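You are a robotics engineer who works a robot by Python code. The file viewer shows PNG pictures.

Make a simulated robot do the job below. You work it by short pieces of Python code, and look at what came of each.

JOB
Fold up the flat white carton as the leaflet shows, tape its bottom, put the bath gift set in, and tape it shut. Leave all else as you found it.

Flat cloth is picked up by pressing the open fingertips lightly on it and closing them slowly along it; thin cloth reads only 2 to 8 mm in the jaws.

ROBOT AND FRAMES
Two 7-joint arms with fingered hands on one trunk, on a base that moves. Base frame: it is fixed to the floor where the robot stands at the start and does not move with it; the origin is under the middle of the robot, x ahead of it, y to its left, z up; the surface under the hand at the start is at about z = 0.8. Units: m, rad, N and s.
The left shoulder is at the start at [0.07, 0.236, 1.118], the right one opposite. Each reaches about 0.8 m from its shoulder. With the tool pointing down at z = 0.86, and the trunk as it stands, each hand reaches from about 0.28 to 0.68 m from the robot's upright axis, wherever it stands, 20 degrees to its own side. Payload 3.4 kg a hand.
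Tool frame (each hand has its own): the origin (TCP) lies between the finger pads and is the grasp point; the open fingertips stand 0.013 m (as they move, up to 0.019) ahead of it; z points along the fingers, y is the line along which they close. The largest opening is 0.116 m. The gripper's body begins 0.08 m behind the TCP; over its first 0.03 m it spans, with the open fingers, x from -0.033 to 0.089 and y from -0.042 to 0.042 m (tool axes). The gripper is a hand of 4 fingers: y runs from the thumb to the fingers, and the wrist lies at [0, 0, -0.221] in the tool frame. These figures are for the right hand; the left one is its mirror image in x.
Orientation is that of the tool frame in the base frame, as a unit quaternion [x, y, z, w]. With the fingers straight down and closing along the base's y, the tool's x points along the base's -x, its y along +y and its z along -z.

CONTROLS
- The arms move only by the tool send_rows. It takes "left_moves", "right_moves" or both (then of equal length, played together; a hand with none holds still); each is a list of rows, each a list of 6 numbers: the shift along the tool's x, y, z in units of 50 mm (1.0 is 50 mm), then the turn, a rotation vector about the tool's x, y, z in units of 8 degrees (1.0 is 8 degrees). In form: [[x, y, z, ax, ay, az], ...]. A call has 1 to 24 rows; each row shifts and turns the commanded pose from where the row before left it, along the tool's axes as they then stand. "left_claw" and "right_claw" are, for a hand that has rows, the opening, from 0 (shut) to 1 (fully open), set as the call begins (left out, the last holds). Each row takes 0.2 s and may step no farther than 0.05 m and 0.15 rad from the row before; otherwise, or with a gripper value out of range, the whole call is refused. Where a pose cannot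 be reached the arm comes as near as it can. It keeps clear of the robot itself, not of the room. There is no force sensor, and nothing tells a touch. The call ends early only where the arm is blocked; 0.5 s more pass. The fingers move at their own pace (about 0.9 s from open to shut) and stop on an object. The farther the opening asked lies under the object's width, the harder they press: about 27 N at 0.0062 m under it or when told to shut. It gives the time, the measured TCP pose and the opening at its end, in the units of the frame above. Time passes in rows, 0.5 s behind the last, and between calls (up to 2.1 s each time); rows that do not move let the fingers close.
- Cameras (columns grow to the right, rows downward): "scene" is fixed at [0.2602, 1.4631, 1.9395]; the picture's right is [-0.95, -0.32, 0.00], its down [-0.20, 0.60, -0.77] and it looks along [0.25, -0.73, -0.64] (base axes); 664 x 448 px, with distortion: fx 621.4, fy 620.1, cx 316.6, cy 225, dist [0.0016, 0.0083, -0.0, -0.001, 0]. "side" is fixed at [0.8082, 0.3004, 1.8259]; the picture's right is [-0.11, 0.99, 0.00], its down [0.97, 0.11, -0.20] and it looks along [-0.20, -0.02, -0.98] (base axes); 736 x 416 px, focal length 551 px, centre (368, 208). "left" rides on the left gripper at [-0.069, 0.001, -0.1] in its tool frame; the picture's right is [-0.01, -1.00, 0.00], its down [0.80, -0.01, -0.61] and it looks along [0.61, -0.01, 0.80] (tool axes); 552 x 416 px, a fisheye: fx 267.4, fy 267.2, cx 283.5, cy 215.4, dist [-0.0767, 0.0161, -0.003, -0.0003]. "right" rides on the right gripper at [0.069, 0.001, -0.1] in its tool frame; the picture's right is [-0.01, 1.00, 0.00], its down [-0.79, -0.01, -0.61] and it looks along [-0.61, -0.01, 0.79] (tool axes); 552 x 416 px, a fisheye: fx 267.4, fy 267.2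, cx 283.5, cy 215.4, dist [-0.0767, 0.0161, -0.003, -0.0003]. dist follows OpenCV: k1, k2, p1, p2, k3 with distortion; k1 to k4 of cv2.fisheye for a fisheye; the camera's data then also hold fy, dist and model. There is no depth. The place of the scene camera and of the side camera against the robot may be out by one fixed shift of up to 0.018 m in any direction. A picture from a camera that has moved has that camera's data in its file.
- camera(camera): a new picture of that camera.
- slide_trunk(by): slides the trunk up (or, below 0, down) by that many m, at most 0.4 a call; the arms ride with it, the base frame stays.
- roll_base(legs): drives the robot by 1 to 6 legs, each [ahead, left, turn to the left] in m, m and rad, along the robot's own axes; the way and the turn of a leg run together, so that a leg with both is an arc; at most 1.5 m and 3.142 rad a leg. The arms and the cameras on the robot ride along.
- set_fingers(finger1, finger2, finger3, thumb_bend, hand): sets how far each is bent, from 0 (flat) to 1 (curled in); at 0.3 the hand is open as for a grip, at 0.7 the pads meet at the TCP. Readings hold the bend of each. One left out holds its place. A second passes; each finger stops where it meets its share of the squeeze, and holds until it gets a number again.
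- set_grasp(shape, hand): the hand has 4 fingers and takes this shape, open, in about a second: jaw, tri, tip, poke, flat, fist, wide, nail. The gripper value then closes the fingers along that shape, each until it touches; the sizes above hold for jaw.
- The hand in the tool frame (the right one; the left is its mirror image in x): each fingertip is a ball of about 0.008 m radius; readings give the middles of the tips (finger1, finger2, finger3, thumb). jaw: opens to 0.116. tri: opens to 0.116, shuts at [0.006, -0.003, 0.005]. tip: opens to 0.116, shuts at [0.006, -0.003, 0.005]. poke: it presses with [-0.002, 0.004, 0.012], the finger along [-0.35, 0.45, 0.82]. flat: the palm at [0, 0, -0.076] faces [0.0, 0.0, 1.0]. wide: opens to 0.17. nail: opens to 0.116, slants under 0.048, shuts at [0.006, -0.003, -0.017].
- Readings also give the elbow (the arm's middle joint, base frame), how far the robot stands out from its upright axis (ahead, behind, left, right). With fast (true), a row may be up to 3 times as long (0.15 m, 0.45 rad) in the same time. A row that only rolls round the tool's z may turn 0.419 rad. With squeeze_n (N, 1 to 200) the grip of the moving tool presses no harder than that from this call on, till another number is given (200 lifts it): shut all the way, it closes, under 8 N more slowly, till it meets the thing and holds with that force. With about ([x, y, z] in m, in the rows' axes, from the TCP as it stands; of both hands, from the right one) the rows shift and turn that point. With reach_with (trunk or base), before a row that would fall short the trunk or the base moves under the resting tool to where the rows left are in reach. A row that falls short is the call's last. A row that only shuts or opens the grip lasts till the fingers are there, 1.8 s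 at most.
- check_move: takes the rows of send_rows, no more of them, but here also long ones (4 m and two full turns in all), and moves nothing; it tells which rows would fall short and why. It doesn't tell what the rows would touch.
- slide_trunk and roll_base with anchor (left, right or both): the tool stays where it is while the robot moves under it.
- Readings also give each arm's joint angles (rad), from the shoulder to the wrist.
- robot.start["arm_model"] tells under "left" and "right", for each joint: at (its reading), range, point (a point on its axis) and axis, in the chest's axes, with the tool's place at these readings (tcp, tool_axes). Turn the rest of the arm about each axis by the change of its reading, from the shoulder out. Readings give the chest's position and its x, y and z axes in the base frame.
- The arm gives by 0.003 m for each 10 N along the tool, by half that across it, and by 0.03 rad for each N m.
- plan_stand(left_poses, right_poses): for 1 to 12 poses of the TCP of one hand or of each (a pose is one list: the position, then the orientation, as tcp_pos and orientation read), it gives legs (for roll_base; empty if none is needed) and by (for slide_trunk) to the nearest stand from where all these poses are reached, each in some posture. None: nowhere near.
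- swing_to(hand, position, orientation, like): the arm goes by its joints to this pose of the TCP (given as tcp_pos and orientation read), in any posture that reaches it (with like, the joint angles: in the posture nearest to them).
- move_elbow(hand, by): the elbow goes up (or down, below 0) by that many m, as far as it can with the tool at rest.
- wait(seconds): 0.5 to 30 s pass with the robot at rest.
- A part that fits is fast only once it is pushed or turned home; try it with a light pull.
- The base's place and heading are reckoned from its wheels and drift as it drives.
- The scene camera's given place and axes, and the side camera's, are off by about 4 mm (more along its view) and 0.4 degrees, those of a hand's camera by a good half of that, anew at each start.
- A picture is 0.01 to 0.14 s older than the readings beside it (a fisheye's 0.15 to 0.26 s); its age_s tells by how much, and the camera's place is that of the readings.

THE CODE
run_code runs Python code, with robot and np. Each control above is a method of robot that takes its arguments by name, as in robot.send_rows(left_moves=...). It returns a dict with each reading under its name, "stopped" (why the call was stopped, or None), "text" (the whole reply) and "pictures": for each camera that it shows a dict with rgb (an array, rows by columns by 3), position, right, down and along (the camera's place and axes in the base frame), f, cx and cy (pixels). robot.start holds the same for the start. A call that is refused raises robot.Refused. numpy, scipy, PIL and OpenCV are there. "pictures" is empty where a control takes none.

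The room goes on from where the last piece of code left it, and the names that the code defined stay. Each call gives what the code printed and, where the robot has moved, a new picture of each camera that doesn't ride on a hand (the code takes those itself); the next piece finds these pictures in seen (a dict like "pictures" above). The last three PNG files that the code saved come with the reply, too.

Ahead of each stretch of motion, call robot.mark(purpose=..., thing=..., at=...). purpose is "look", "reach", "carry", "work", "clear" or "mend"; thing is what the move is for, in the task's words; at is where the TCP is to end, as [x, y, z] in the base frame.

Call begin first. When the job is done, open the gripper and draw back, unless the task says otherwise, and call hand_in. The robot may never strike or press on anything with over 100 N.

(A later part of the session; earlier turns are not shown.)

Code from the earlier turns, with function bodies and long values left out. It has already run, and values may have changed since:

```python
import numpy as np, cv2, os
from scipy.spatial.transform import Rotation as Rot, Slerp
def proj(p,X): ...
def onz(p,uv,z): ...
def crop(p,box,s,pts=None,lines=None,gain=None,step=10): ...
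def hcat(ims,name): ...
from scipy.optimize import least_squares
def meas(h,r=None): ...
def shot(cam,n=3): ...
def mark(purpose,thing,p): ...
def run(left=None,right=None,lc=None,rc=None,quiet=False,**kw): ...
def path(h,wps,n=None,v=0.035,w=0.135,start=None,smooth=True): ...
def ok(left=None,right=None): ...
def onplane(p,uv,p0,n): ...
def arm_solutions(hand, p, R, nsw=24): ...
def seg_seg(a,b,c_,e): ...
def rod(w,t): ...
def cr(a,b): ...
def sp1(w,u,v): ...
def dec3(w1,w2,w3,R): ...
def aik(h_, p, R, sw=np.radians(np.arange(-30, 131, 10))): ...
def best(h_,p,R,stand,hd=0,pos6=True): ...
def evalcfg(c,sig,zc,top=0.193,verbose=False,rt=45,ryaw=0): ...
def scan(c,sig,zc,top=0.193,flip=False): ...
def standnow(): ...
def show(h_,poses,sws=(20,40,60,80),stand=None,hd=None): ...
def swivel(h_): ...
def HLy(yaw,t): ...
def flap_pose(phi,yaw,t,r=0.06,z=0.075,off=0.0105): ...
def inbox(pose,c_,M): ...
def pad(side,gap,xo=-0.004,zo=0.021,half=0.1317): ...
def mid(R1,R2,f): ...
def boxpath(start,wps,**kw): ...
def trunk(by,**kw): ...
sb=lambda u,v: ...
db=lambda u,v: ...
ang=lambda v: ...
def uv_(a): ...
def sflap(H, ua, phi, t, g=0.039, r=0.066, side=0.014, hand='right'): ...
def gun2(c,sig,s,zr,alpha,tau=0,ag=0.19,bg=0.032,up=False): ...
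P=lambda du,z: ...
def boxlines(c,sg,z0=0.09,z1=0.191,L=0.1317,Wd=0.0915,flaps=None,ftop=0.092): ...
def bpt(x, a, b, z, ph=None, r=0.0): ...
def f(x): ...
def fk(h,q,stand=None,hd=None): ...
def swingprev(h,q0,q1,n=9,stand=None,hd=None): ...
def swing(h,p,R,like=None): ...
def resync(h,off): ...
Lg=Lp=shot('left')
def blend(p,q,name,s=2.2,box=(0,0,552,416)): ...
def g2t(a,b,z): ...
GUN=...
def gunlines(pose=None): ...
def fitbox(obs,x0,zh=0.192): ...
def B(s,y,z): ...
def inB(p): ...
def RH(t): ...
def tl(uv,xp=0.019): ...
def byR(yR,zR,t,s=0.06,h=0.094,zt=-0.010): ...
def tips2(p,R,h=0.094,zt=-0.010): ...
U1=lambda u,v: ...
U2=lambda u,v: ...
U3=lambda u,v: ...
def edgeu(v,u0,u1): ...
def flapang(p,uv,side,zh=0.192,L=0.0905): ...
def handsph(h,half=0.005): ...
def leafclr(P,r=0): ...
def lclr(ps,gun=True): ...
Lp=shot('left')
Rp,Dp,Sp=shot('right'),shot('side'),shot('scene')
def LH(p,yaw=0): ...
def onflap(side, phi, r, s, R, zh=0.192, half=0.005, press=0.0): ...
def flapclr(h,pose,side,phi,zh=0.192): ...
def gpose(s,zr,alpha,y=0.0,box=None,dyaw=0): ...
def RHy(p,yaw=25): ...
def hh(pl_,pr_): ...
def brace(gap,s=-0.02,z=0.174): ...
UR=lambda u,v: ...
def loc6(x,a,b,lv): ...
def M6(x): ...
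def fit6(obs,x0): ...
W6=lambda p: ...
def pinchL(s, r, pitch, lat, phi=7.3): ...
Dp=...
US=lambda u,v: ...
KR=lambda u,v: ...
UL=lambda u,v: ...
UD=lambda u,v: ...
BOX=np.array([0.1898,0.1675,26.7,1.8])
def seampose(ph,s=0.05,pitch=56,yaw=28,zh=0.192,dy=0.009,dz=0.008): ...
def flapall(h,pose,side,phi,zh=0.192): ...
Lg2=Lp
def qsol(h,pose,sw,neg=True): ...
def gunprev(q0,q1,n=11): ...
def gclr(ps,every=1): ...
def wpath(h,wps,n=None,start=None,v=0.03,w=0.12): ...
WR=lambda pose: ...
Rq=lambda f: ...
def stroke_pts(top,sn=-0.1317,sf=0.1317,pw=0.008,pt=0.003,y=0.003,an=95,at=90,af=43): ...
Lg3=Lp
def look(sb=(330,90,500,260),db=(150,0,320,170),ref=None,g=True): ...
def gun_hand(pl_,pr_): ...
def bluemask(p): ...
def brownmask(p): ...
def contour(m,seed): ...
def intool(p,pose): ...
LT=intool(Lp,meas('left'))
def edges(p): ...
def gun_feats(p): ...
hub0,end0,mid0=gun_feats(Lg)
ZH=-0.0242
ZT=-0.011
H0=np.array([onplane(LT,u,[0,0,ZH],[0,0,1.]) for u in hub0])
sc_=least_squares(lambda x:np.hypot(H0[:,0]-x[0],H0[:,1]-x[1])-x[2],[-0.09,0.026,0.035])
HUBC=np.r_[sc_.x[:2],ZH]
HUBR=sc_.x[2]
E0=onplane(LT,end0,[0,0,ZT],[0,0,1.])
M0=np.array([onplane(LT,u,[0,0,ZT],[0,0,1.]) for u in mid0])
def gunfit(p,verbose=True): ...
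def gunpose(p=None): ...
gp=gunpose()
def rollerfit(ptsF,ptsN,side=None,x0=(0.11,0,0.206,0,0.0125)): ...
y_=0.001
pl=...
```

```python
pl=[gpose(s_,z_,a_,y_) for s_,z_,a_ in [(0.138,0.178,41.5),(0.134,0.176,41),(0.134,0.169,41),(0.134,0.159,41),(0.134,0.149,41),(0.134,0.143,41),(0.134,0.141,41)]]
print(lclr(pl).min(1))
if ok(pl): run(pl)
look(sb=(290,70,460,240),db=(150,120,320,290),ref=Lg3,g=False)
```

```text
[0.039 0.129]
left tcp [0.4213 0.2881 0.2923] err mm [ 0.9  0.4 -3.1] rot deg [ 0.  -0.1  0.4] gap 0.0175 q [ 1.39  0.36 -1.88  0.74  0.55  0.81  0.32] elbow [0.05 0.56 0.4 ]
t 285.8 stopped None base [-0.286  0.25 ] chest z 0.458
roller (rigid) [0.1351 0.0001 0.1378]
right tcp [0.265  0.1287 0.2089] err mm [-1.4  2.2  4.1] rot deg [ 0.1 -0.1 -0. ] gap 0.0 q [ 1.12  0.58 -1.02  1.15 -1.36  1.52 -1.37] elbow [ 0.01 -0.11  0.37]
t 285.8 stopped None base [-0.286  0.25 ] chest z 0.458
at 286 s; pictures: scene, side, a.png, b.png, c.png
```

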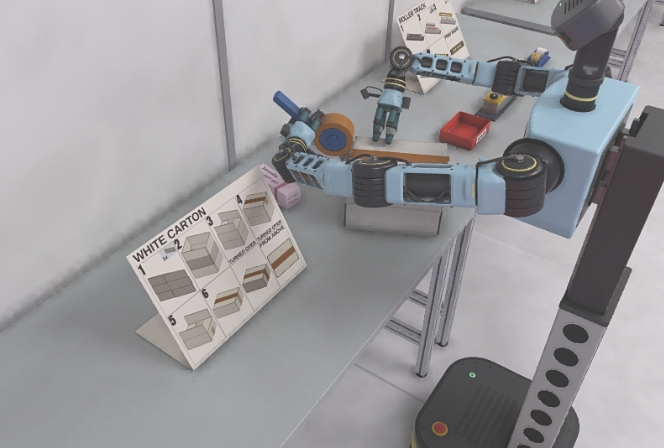

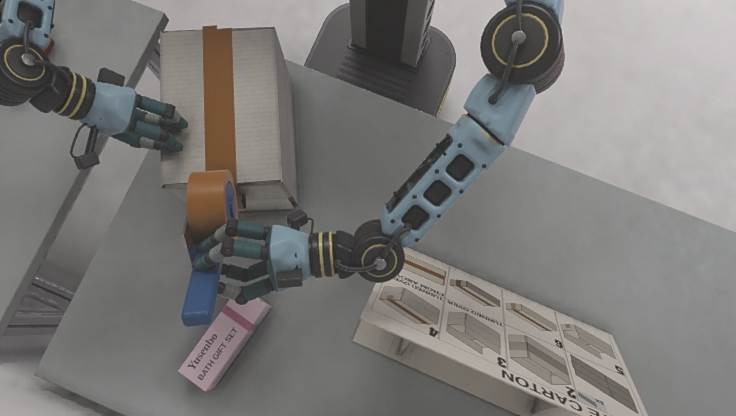

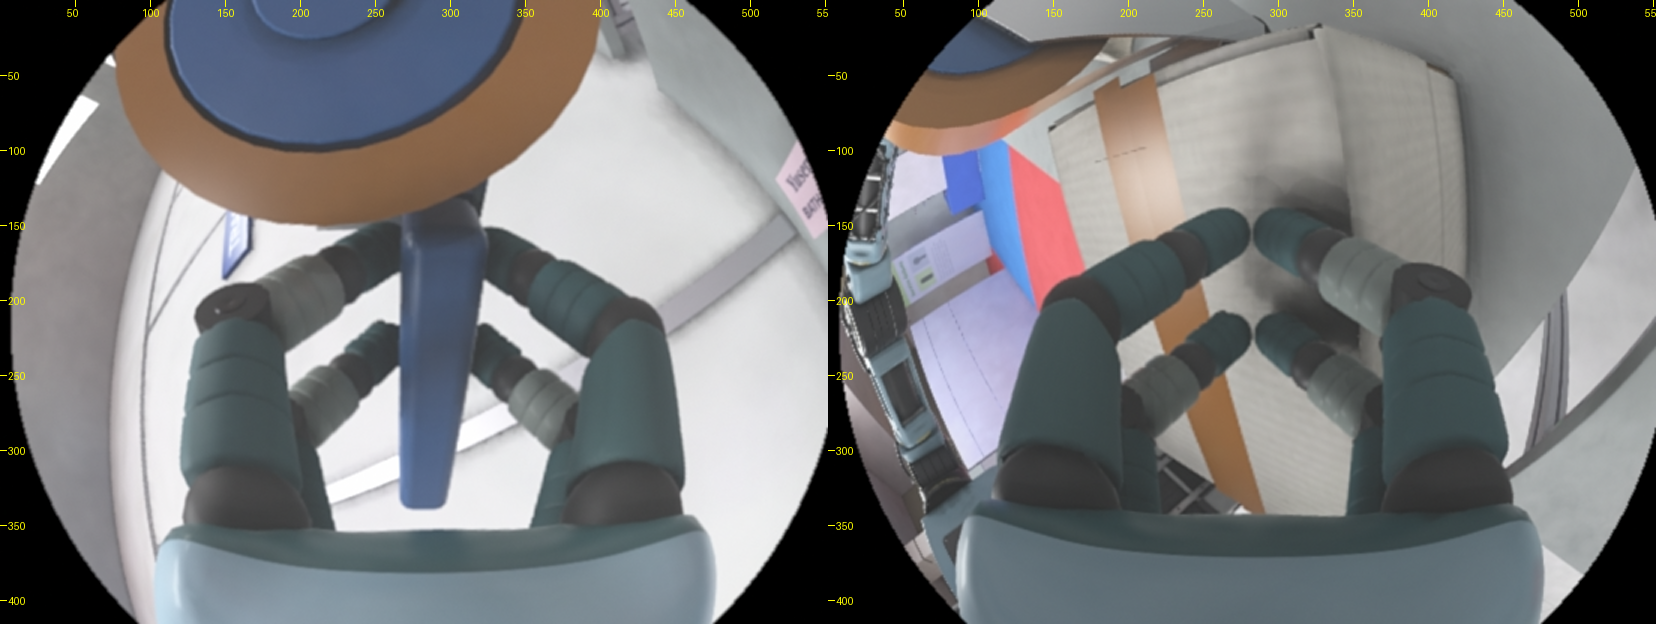

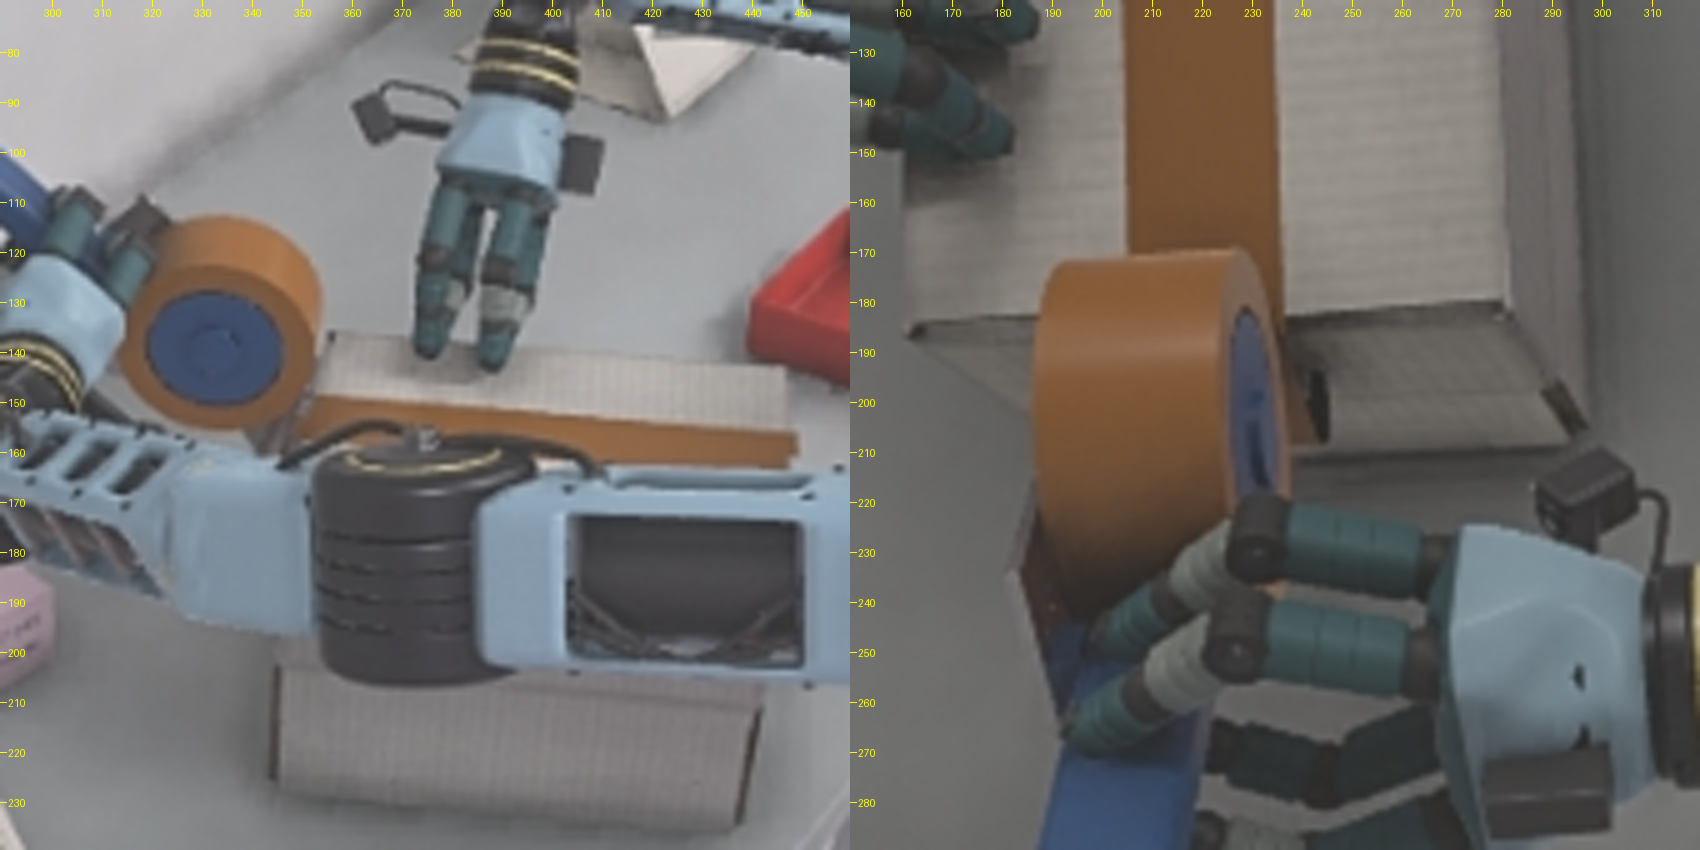

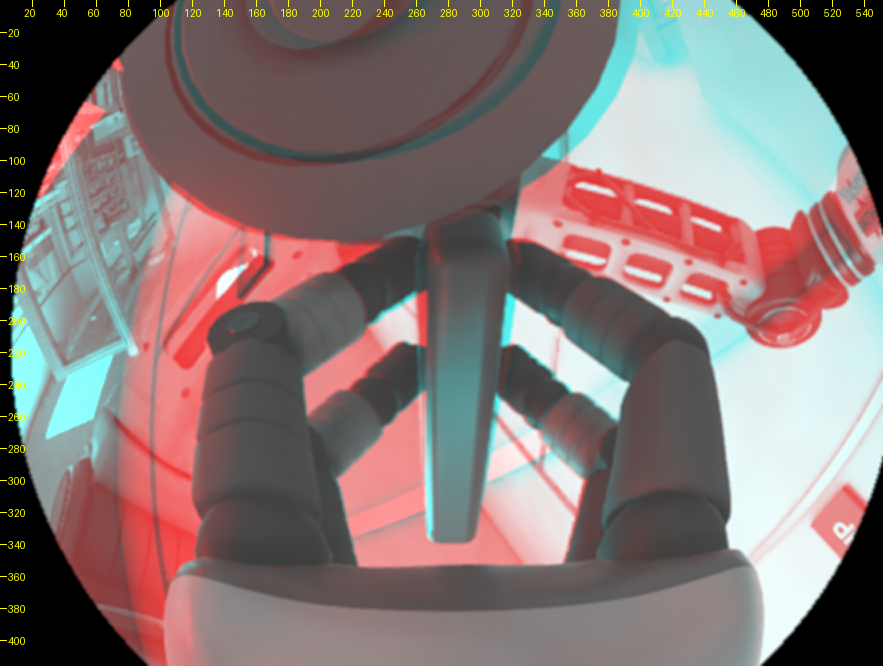

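```python
Rz_=shot('right',n=6); Dz=shot('side',n=6)
hcat([crop(Rz_,(130,0,310,130),5.5,gain=True),crop(Dz,(215,170,275,230),12,gain=True)],'b.png')
```

```text
at 286 s; pictures: b.png
```

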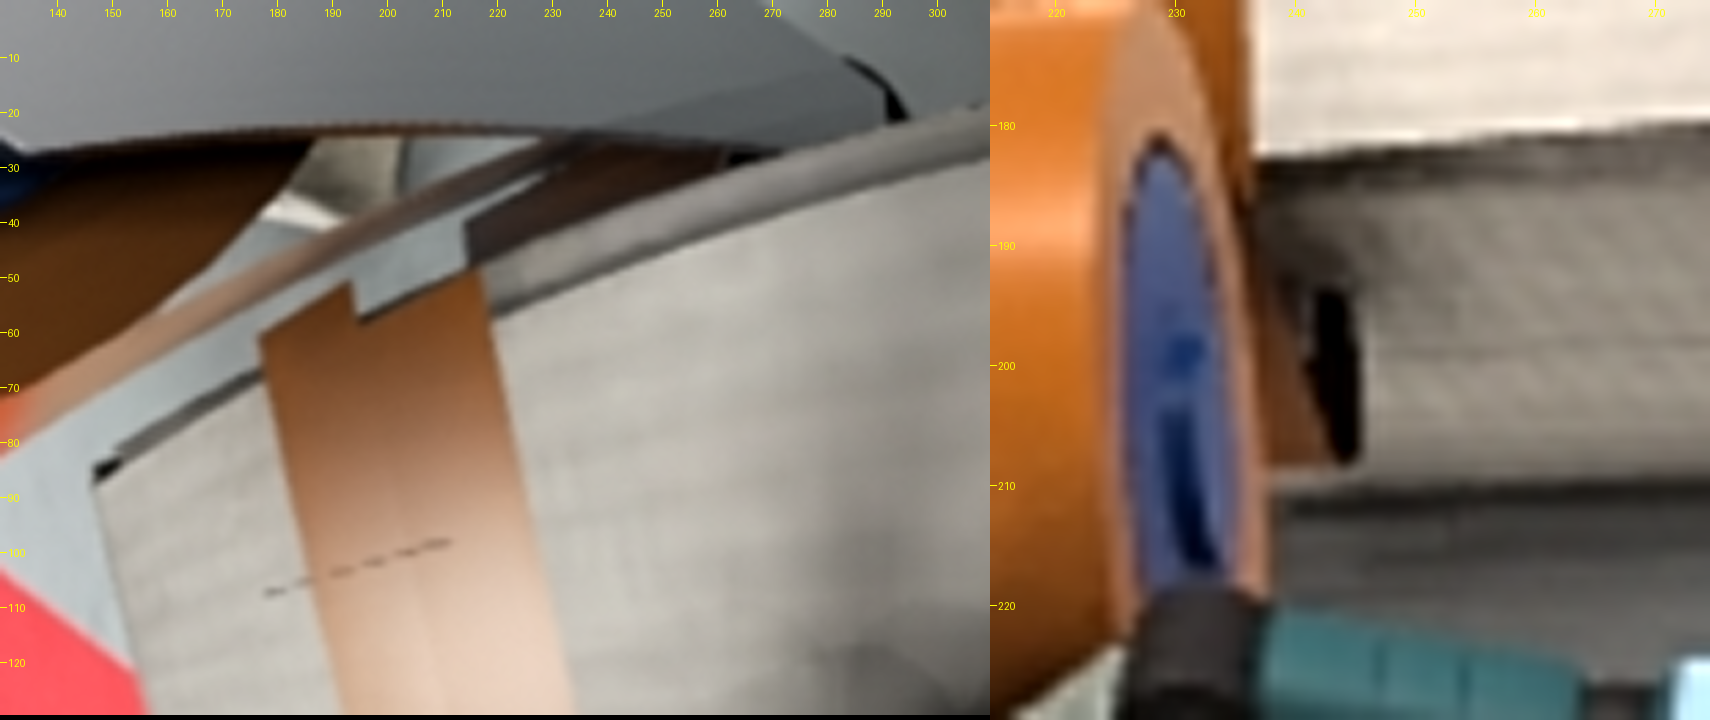

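```python
pl=path('left',[gpose(0.135,0.141,52,y_),gpose(0.140,0.141,68,y_)],w=0.09); print(len(pl),lclr(pl).min(1),min(gun_hand(x,meas('right')) for x in pl))
if ok(pl): run(pl)
look(sb=(290,70,460,240),db=(150,120,320,290),g=False)
Rz_=shot('right',n=6); Dz=shot('side',n=6)
hcat([crop(Rz_,(130,0,310,130),5.5,gain=True),crop(Dz,(215,170,275,230),12,gain=True)],'c.png')
```

```text
8 [0.042 0.129] 0.0209
left tcp [0.3529 0.2533 0.3394] err mm [2.  0.5 3.6] rot deg [-0.  -0.7  0.2] gap 0.0176 q [ 1.43  0.64 -1.72  1.38  0.53  0.43 -0.27] elbow [0.01 0.63 0.41]
t 288.0 stopped None base [-0.285  0.25 ] chest z 0.453
roller (rigid) [ 0.1441 -0.0007  0.1442]
right tcp [0.2639 0.1271 0.21  ] err mm [-2.5  0.5  5.2] rot deg [ 0.1 -0.   0. ] gap 0.0 q [ 1.13  0.58 -1.02  1.15 -1.36  1.53 -1.36] elbow [ 0.01 -0.12  0.36]
t 288.0 stopped None base [-0.285  0.25 ] chest z 0.453
at 288 s; pictures: scene, side, a.png, b.png, c.png
```

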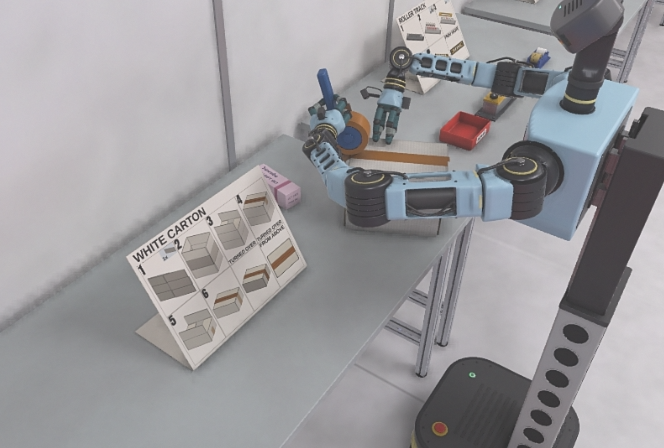

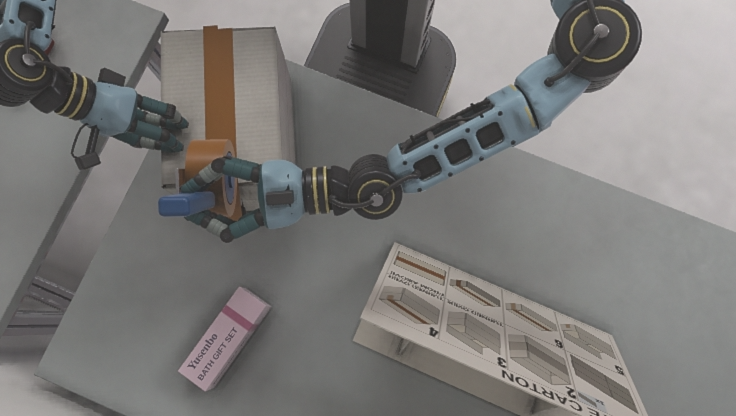

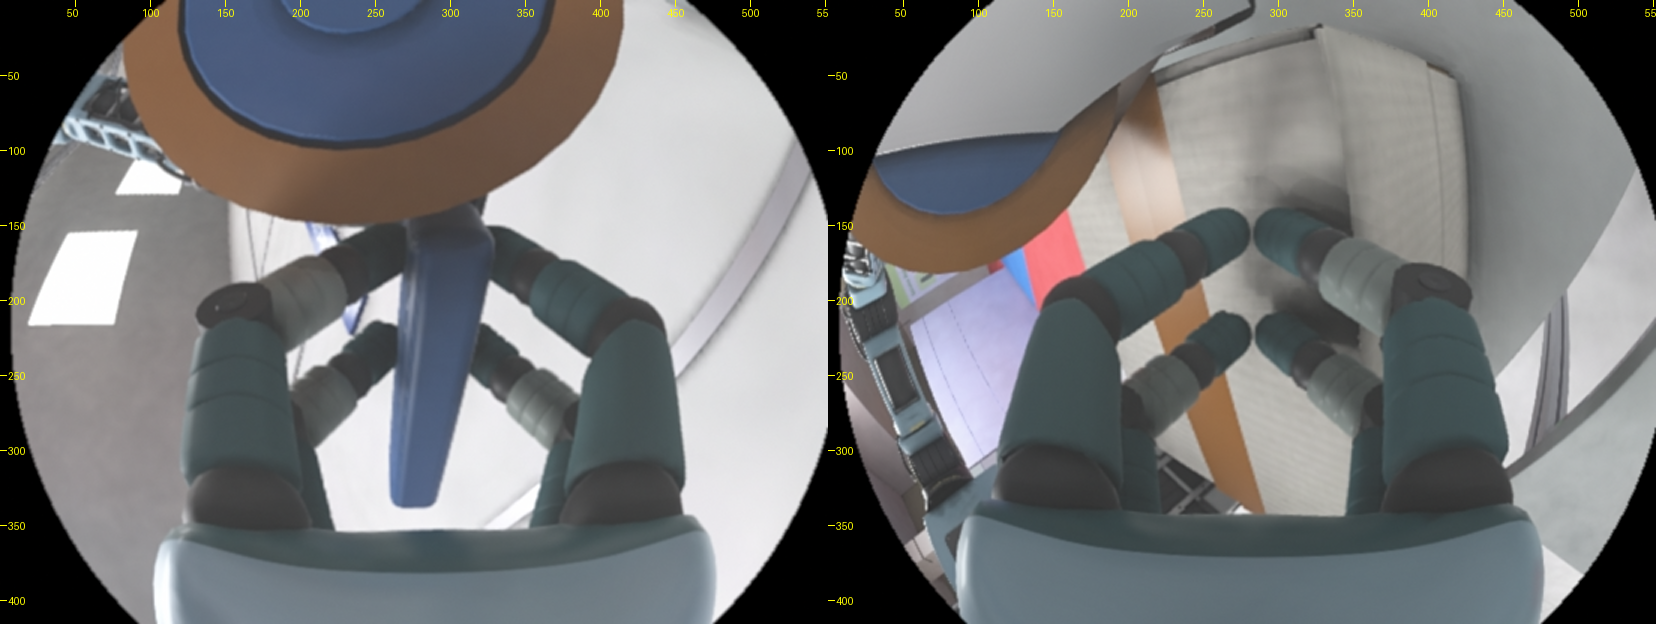

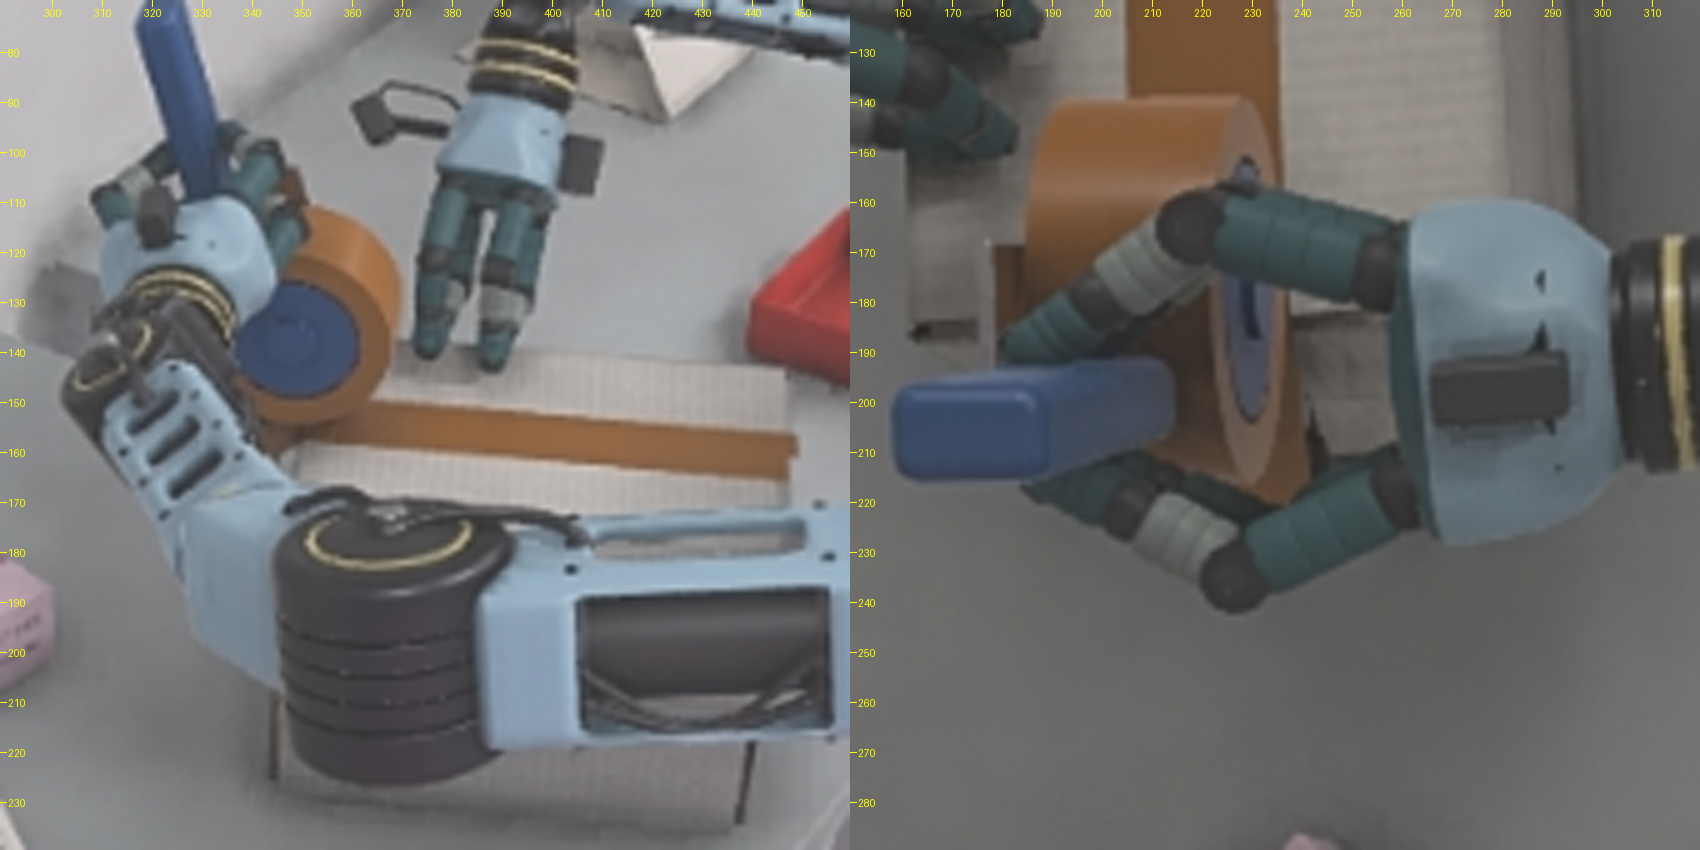

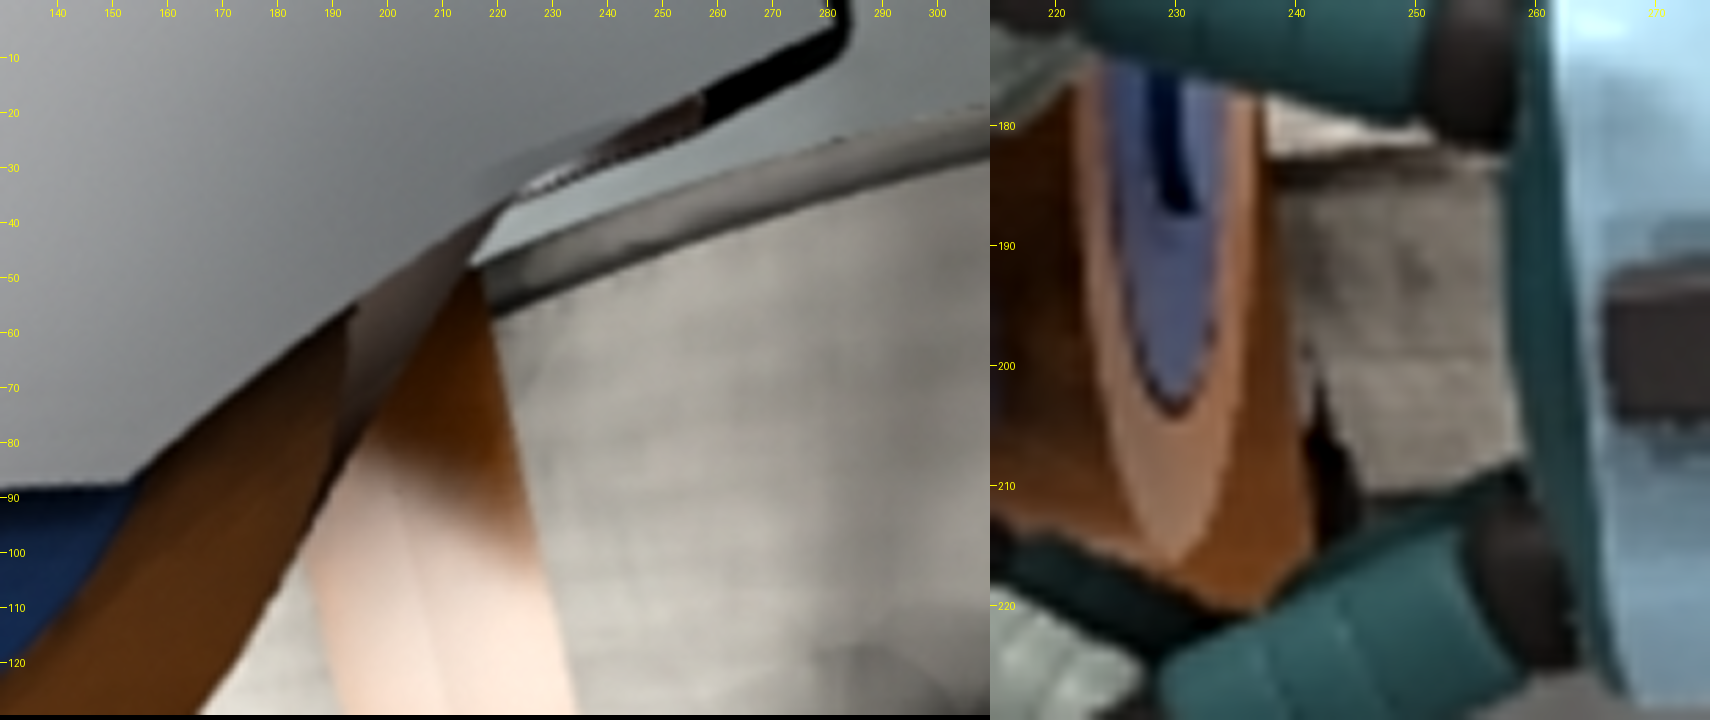

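```python
pl=path('left',[gpose(0.168,0.15,68,y_),gpose(0.185,0.20,72,0.02),gpose(0.17,0.25,80,0.07)],v=0.025,w=0.1); print(len(pl),lclr(pl).min(1),min(gun_hand(x,meas('right')) for x in pl))
mark('clear','tape dispenser',pl[-1][0])
if ok(pl): run(pl)
look(sb=(290,70,460,240),db=(150,120,320,290),g=False)
```

```text
10 [0.108 0.13 ] 0.0221
left tcp [0.3099 0.3097 0.4454] err mm [ 0.2  0.5 -3.9] rot deg [-0.2  0.8  0.2] gap 0.0179 q [ 1.74  0.93 -1.81  1.7   0.39  0.37 -0.14] elbow [-0.03  0.69  0.48]
t 290.6 stopped None base [-0.286  0.25 ] chest z 0.456
roller (rigid) [0.1676 0.0709 0.2461]
right tcp [0.2649 0.1272 0.2101] err mm [-1.5  0.7  5.3] rot deg [ 0.1 -0.   0. ] gap 0.0 q [ 1.13  0.58 -1.02  1.14 -1.36  1.53 -1.37] elbow [ 0.01 -0.11  0.37]
t 290.6 stopped None base [-0.286  0.25 ] chest z 0.456
at 291 s; pictures: scene, side, a.png, b.png
```

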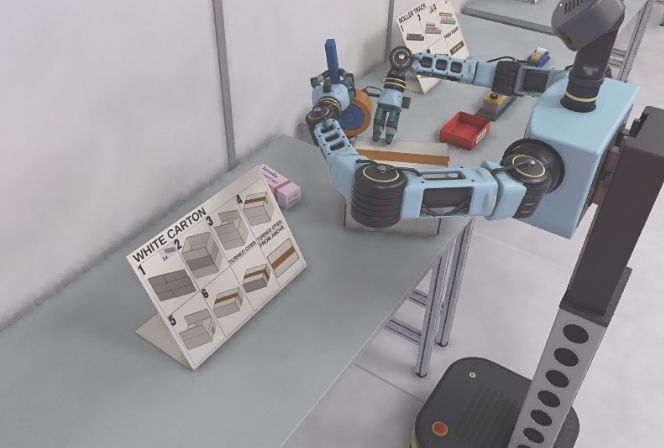

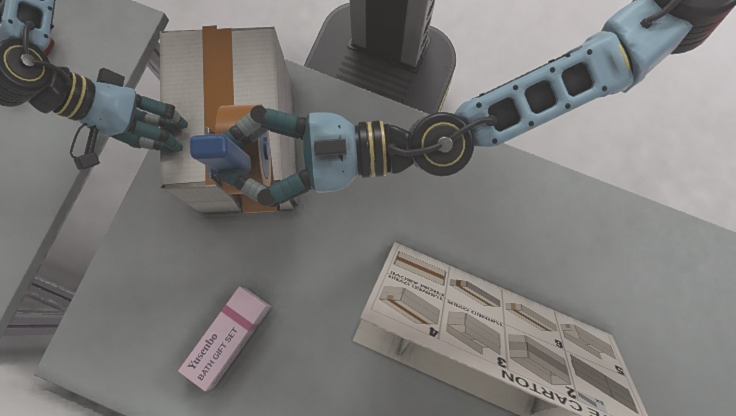

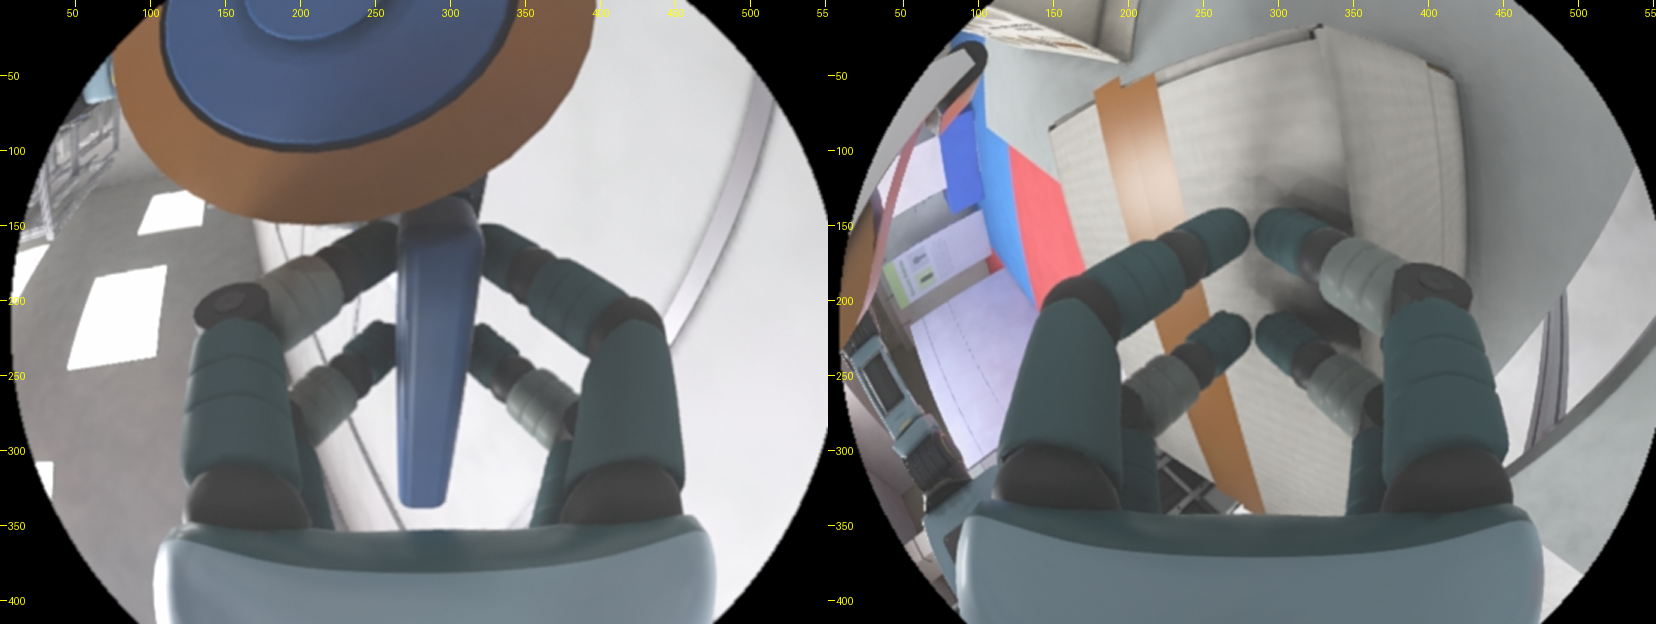

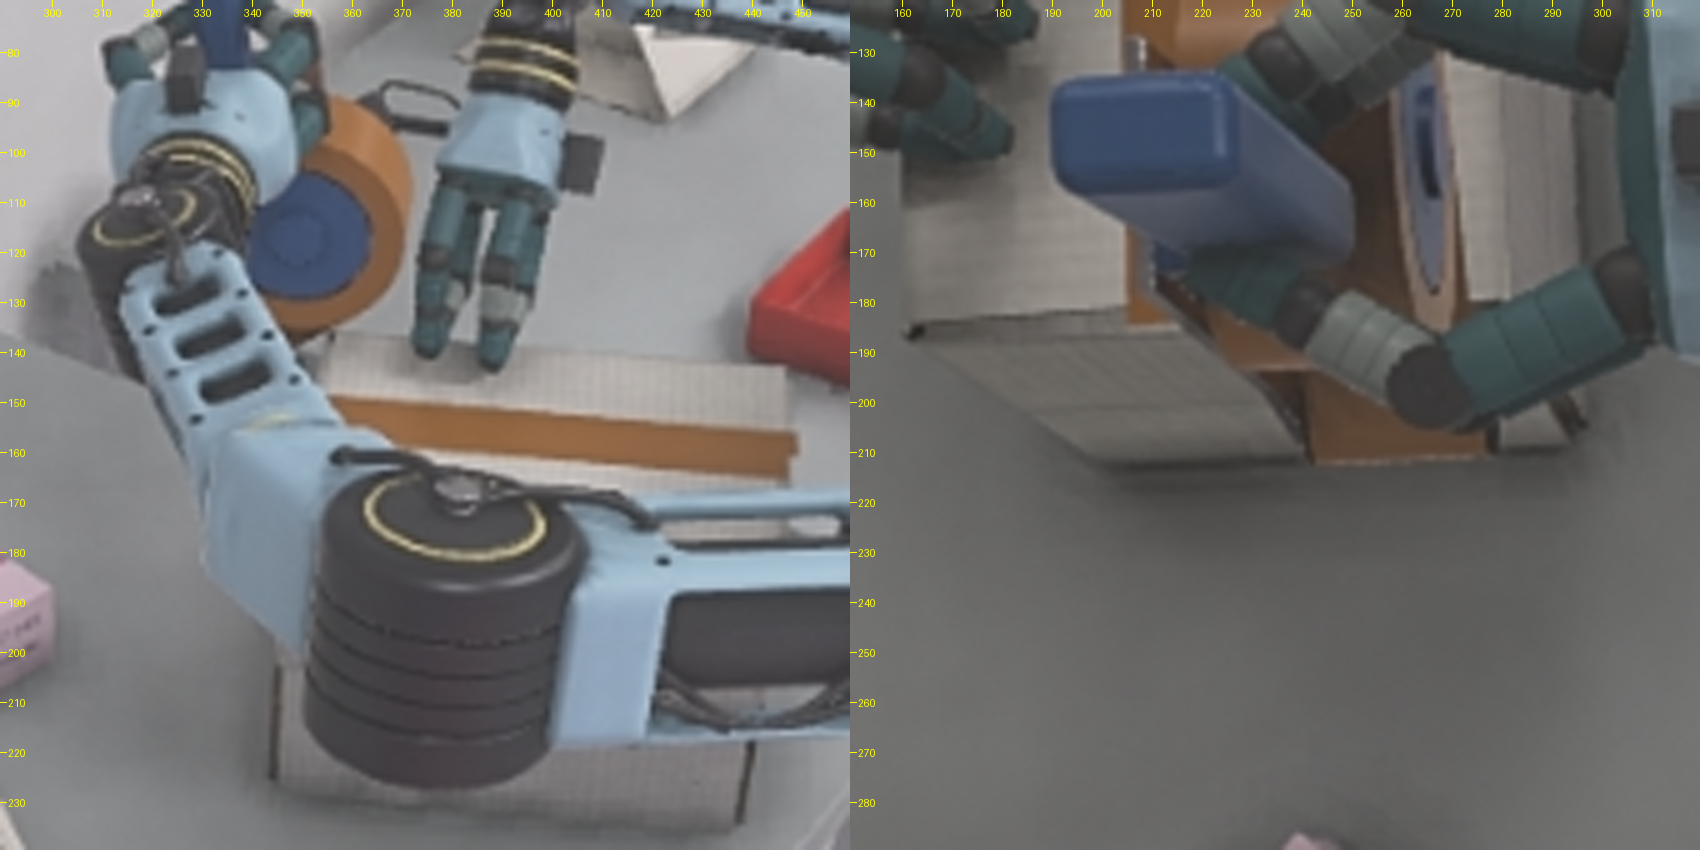

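```python
Sz=shot('scene',n=10); Dz=shot('side',n=10)
hcat([crop(Sz,(170,175,310,350),5.5,gain=True,step=None),crop(Lg2,(0,190,140,350),6,gain=True,step=None)],'a.png')
crop(Dz,(370,235,600,400),7,gain=True,step=None).rotate(180).save('b.png')
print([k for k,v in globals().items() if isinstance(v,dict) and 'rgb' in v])
```

```text
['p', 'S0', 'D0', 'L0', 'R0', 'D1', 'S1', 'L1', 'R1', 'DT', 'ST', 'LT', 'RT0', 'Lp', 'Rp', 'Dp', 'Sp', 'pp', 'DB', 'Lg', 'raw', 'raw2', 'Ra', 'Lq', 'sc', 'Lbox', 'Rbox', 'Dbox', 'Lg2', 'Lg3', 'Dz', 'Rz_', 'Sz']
at 291 s; pictures: a.png, b.png
```

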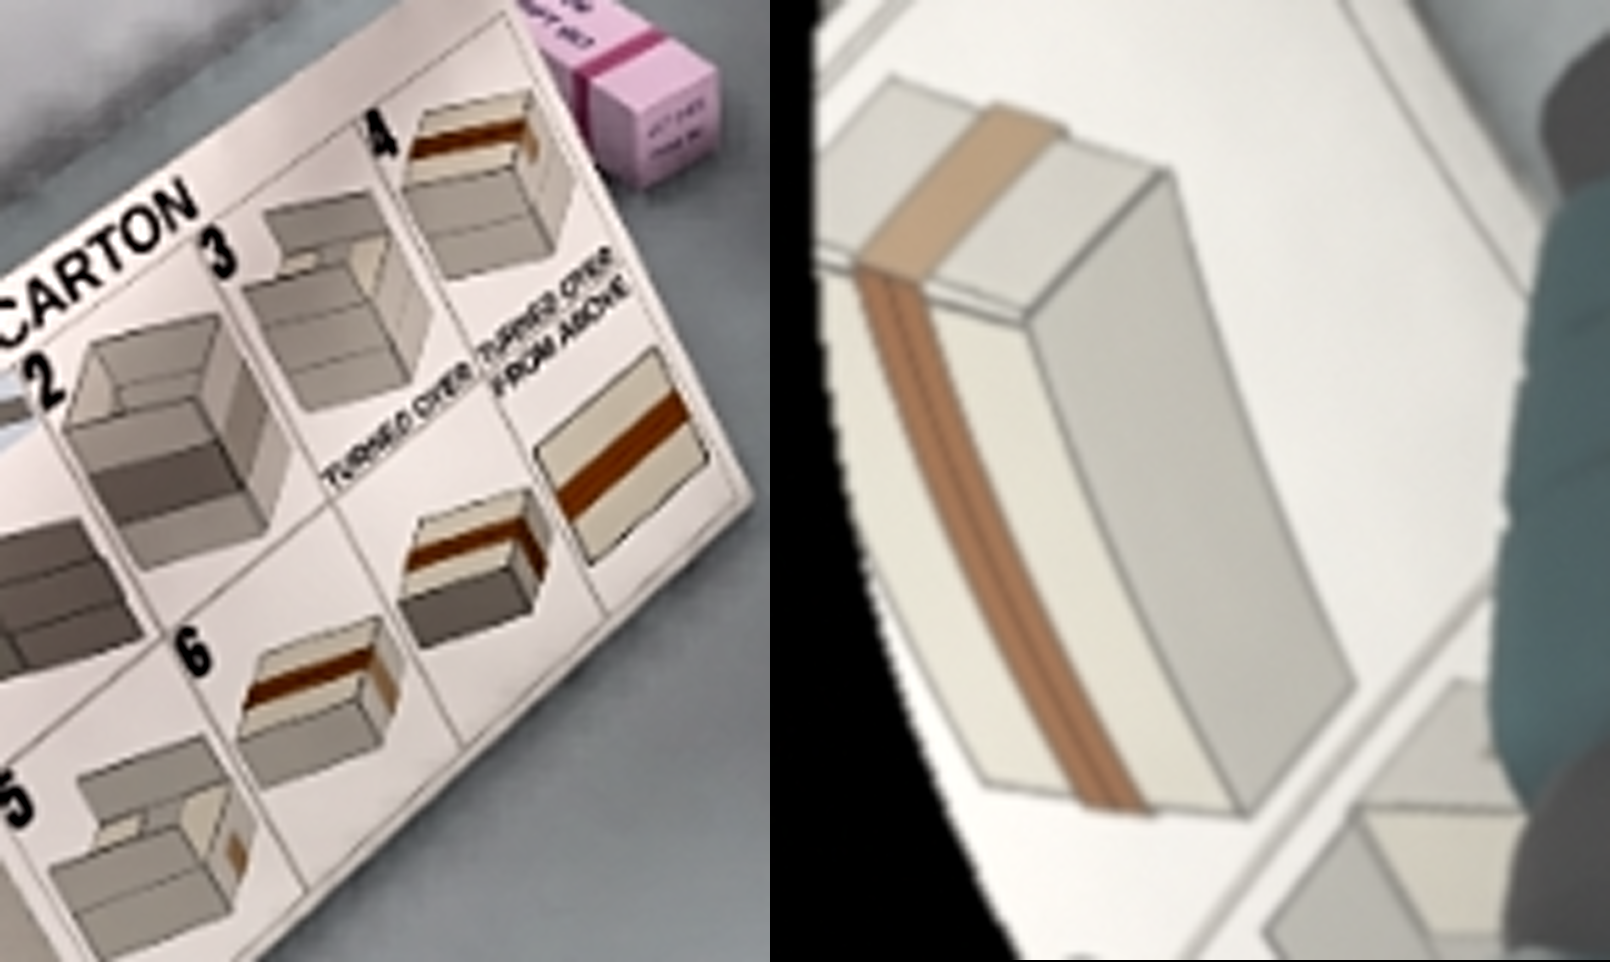

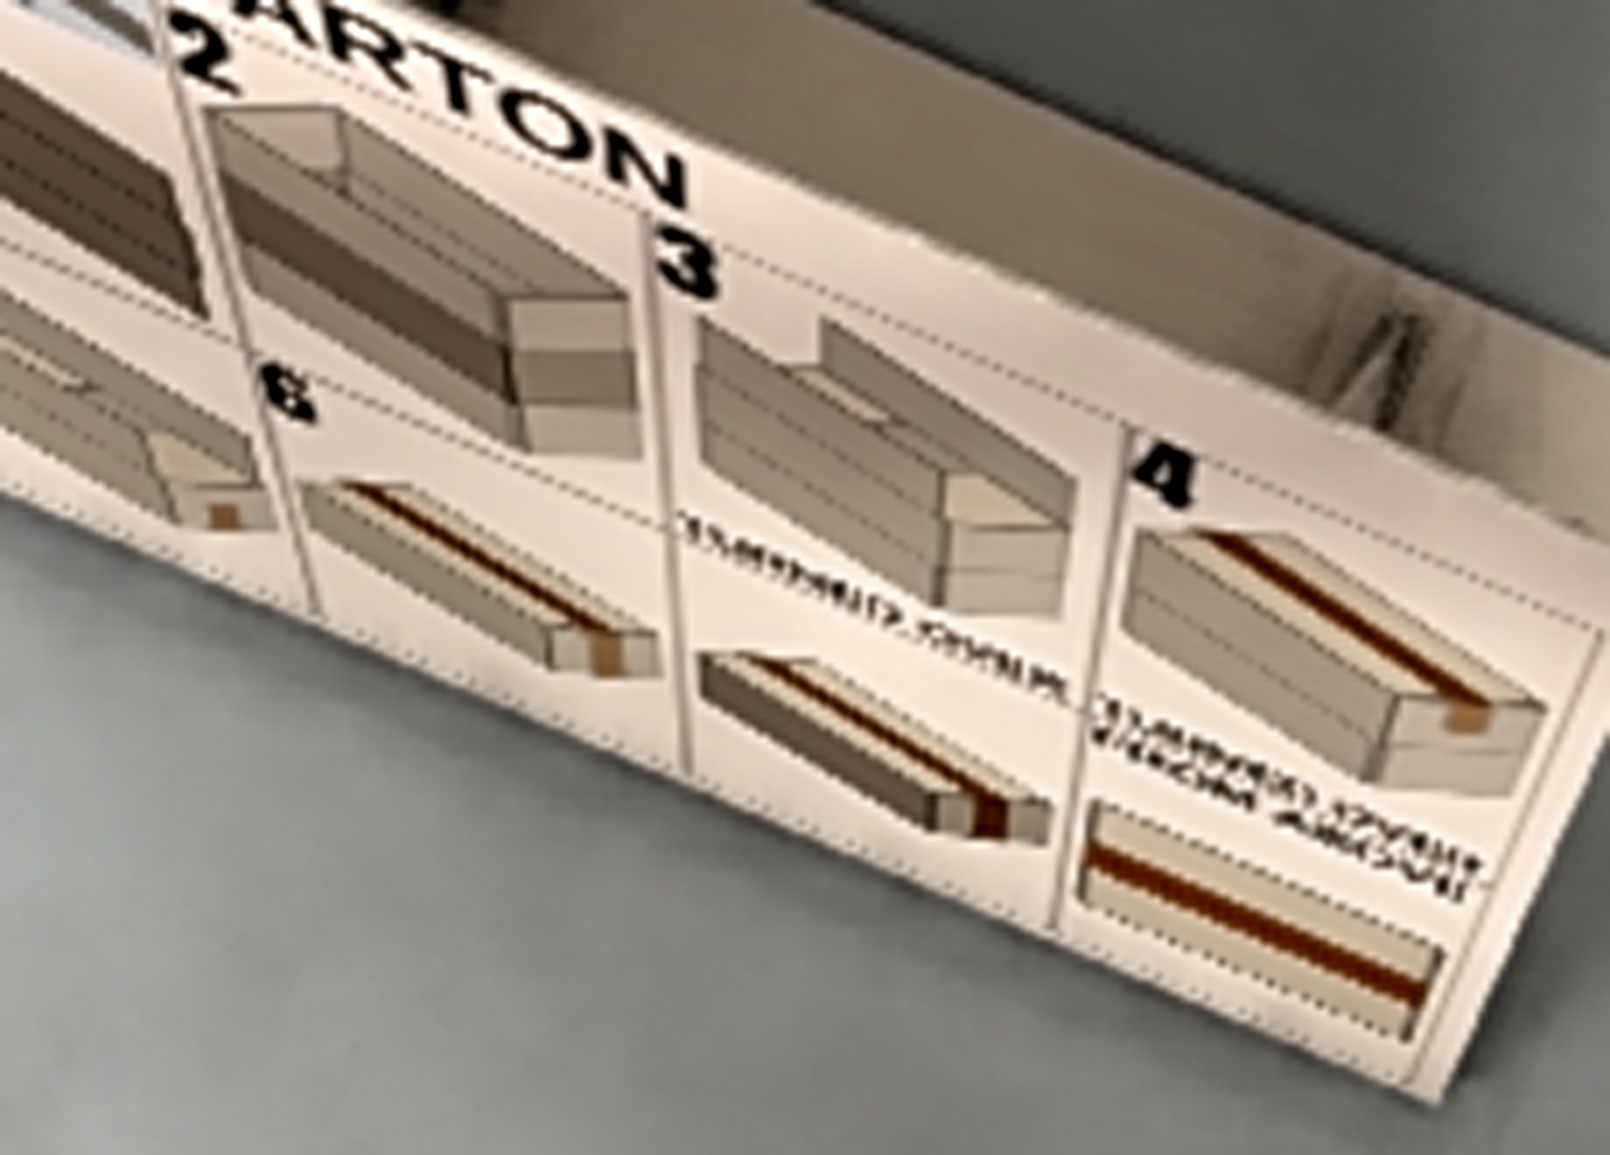

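```python
print(inB(onz(Rz_,(195,102.5),0.1945)))
y_=0.001
pa=path('left',[gpose(0.12,0.235,58,0.015),gpose(0.10,0.216,44,y_),gpose(0.10,0.203,42,y_)],v=0.025,w=0.11)
pb=[gpose(s_,z_,a_,y_) for s_,z_,a_ in [(0.106,0.202,42),(0.117,0.202,41),(0.128,0.2025,40),(0.137,0.204,39),(0.144,0.2035,38),(0.148,0.199,38),(0.148,0.192,38),(0.141,0.189,37.5),(0.132,0.19,37),(0.126,0.19,37),(0.125,0.187,37)]]
pl=pa+pb; print(len(pl),lclr(pl).min(1),min(gun_hand(x,meas('right')) for x in pl))
mark('mend','tape on the far end wall of the carton',gpose(0.125,0.152,37,y_)[0])
if ok(pl): run(pl)
look(sb=(290,70,460,240),db=(150,120,320,290),ref=Lg3,g=False)
```

```text
[0.1016 0.0047 0.1945]
20 [0.043 0.175] 0.0342
left tcp [0.4236 0.289  0.3289] err mm [ 1.9  0.6 -3.3] rot deg [ 0.3 -0.5 -0.1] gap 0.0177 q [ 1.51  0.4  -1.98  0.83  0.64  0.78  0.39] elbow [0.05 0.57 0.43]
t 295.2 stopped None base [-0.285  0.25 ] chest z 0.458
roller (rigid) [0.1285 0.001  0.1823]
right tcp [0.2649 0.1271 0.2101] err mm [-1.4  0.5  5.3] rot deg [ 0.1 -0.   0. ] gap 0.0 q [ 1.13  0.58 -1.02  1.14 -1.36  1.53 -1.37] elbow [ 0.01 -0.12  0.37]
t 295.2 stopped None base [-0.285  0.25 ] chest z 0.458
at 295 s; pictures: scene, side, a.png, b.png, c.png
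```

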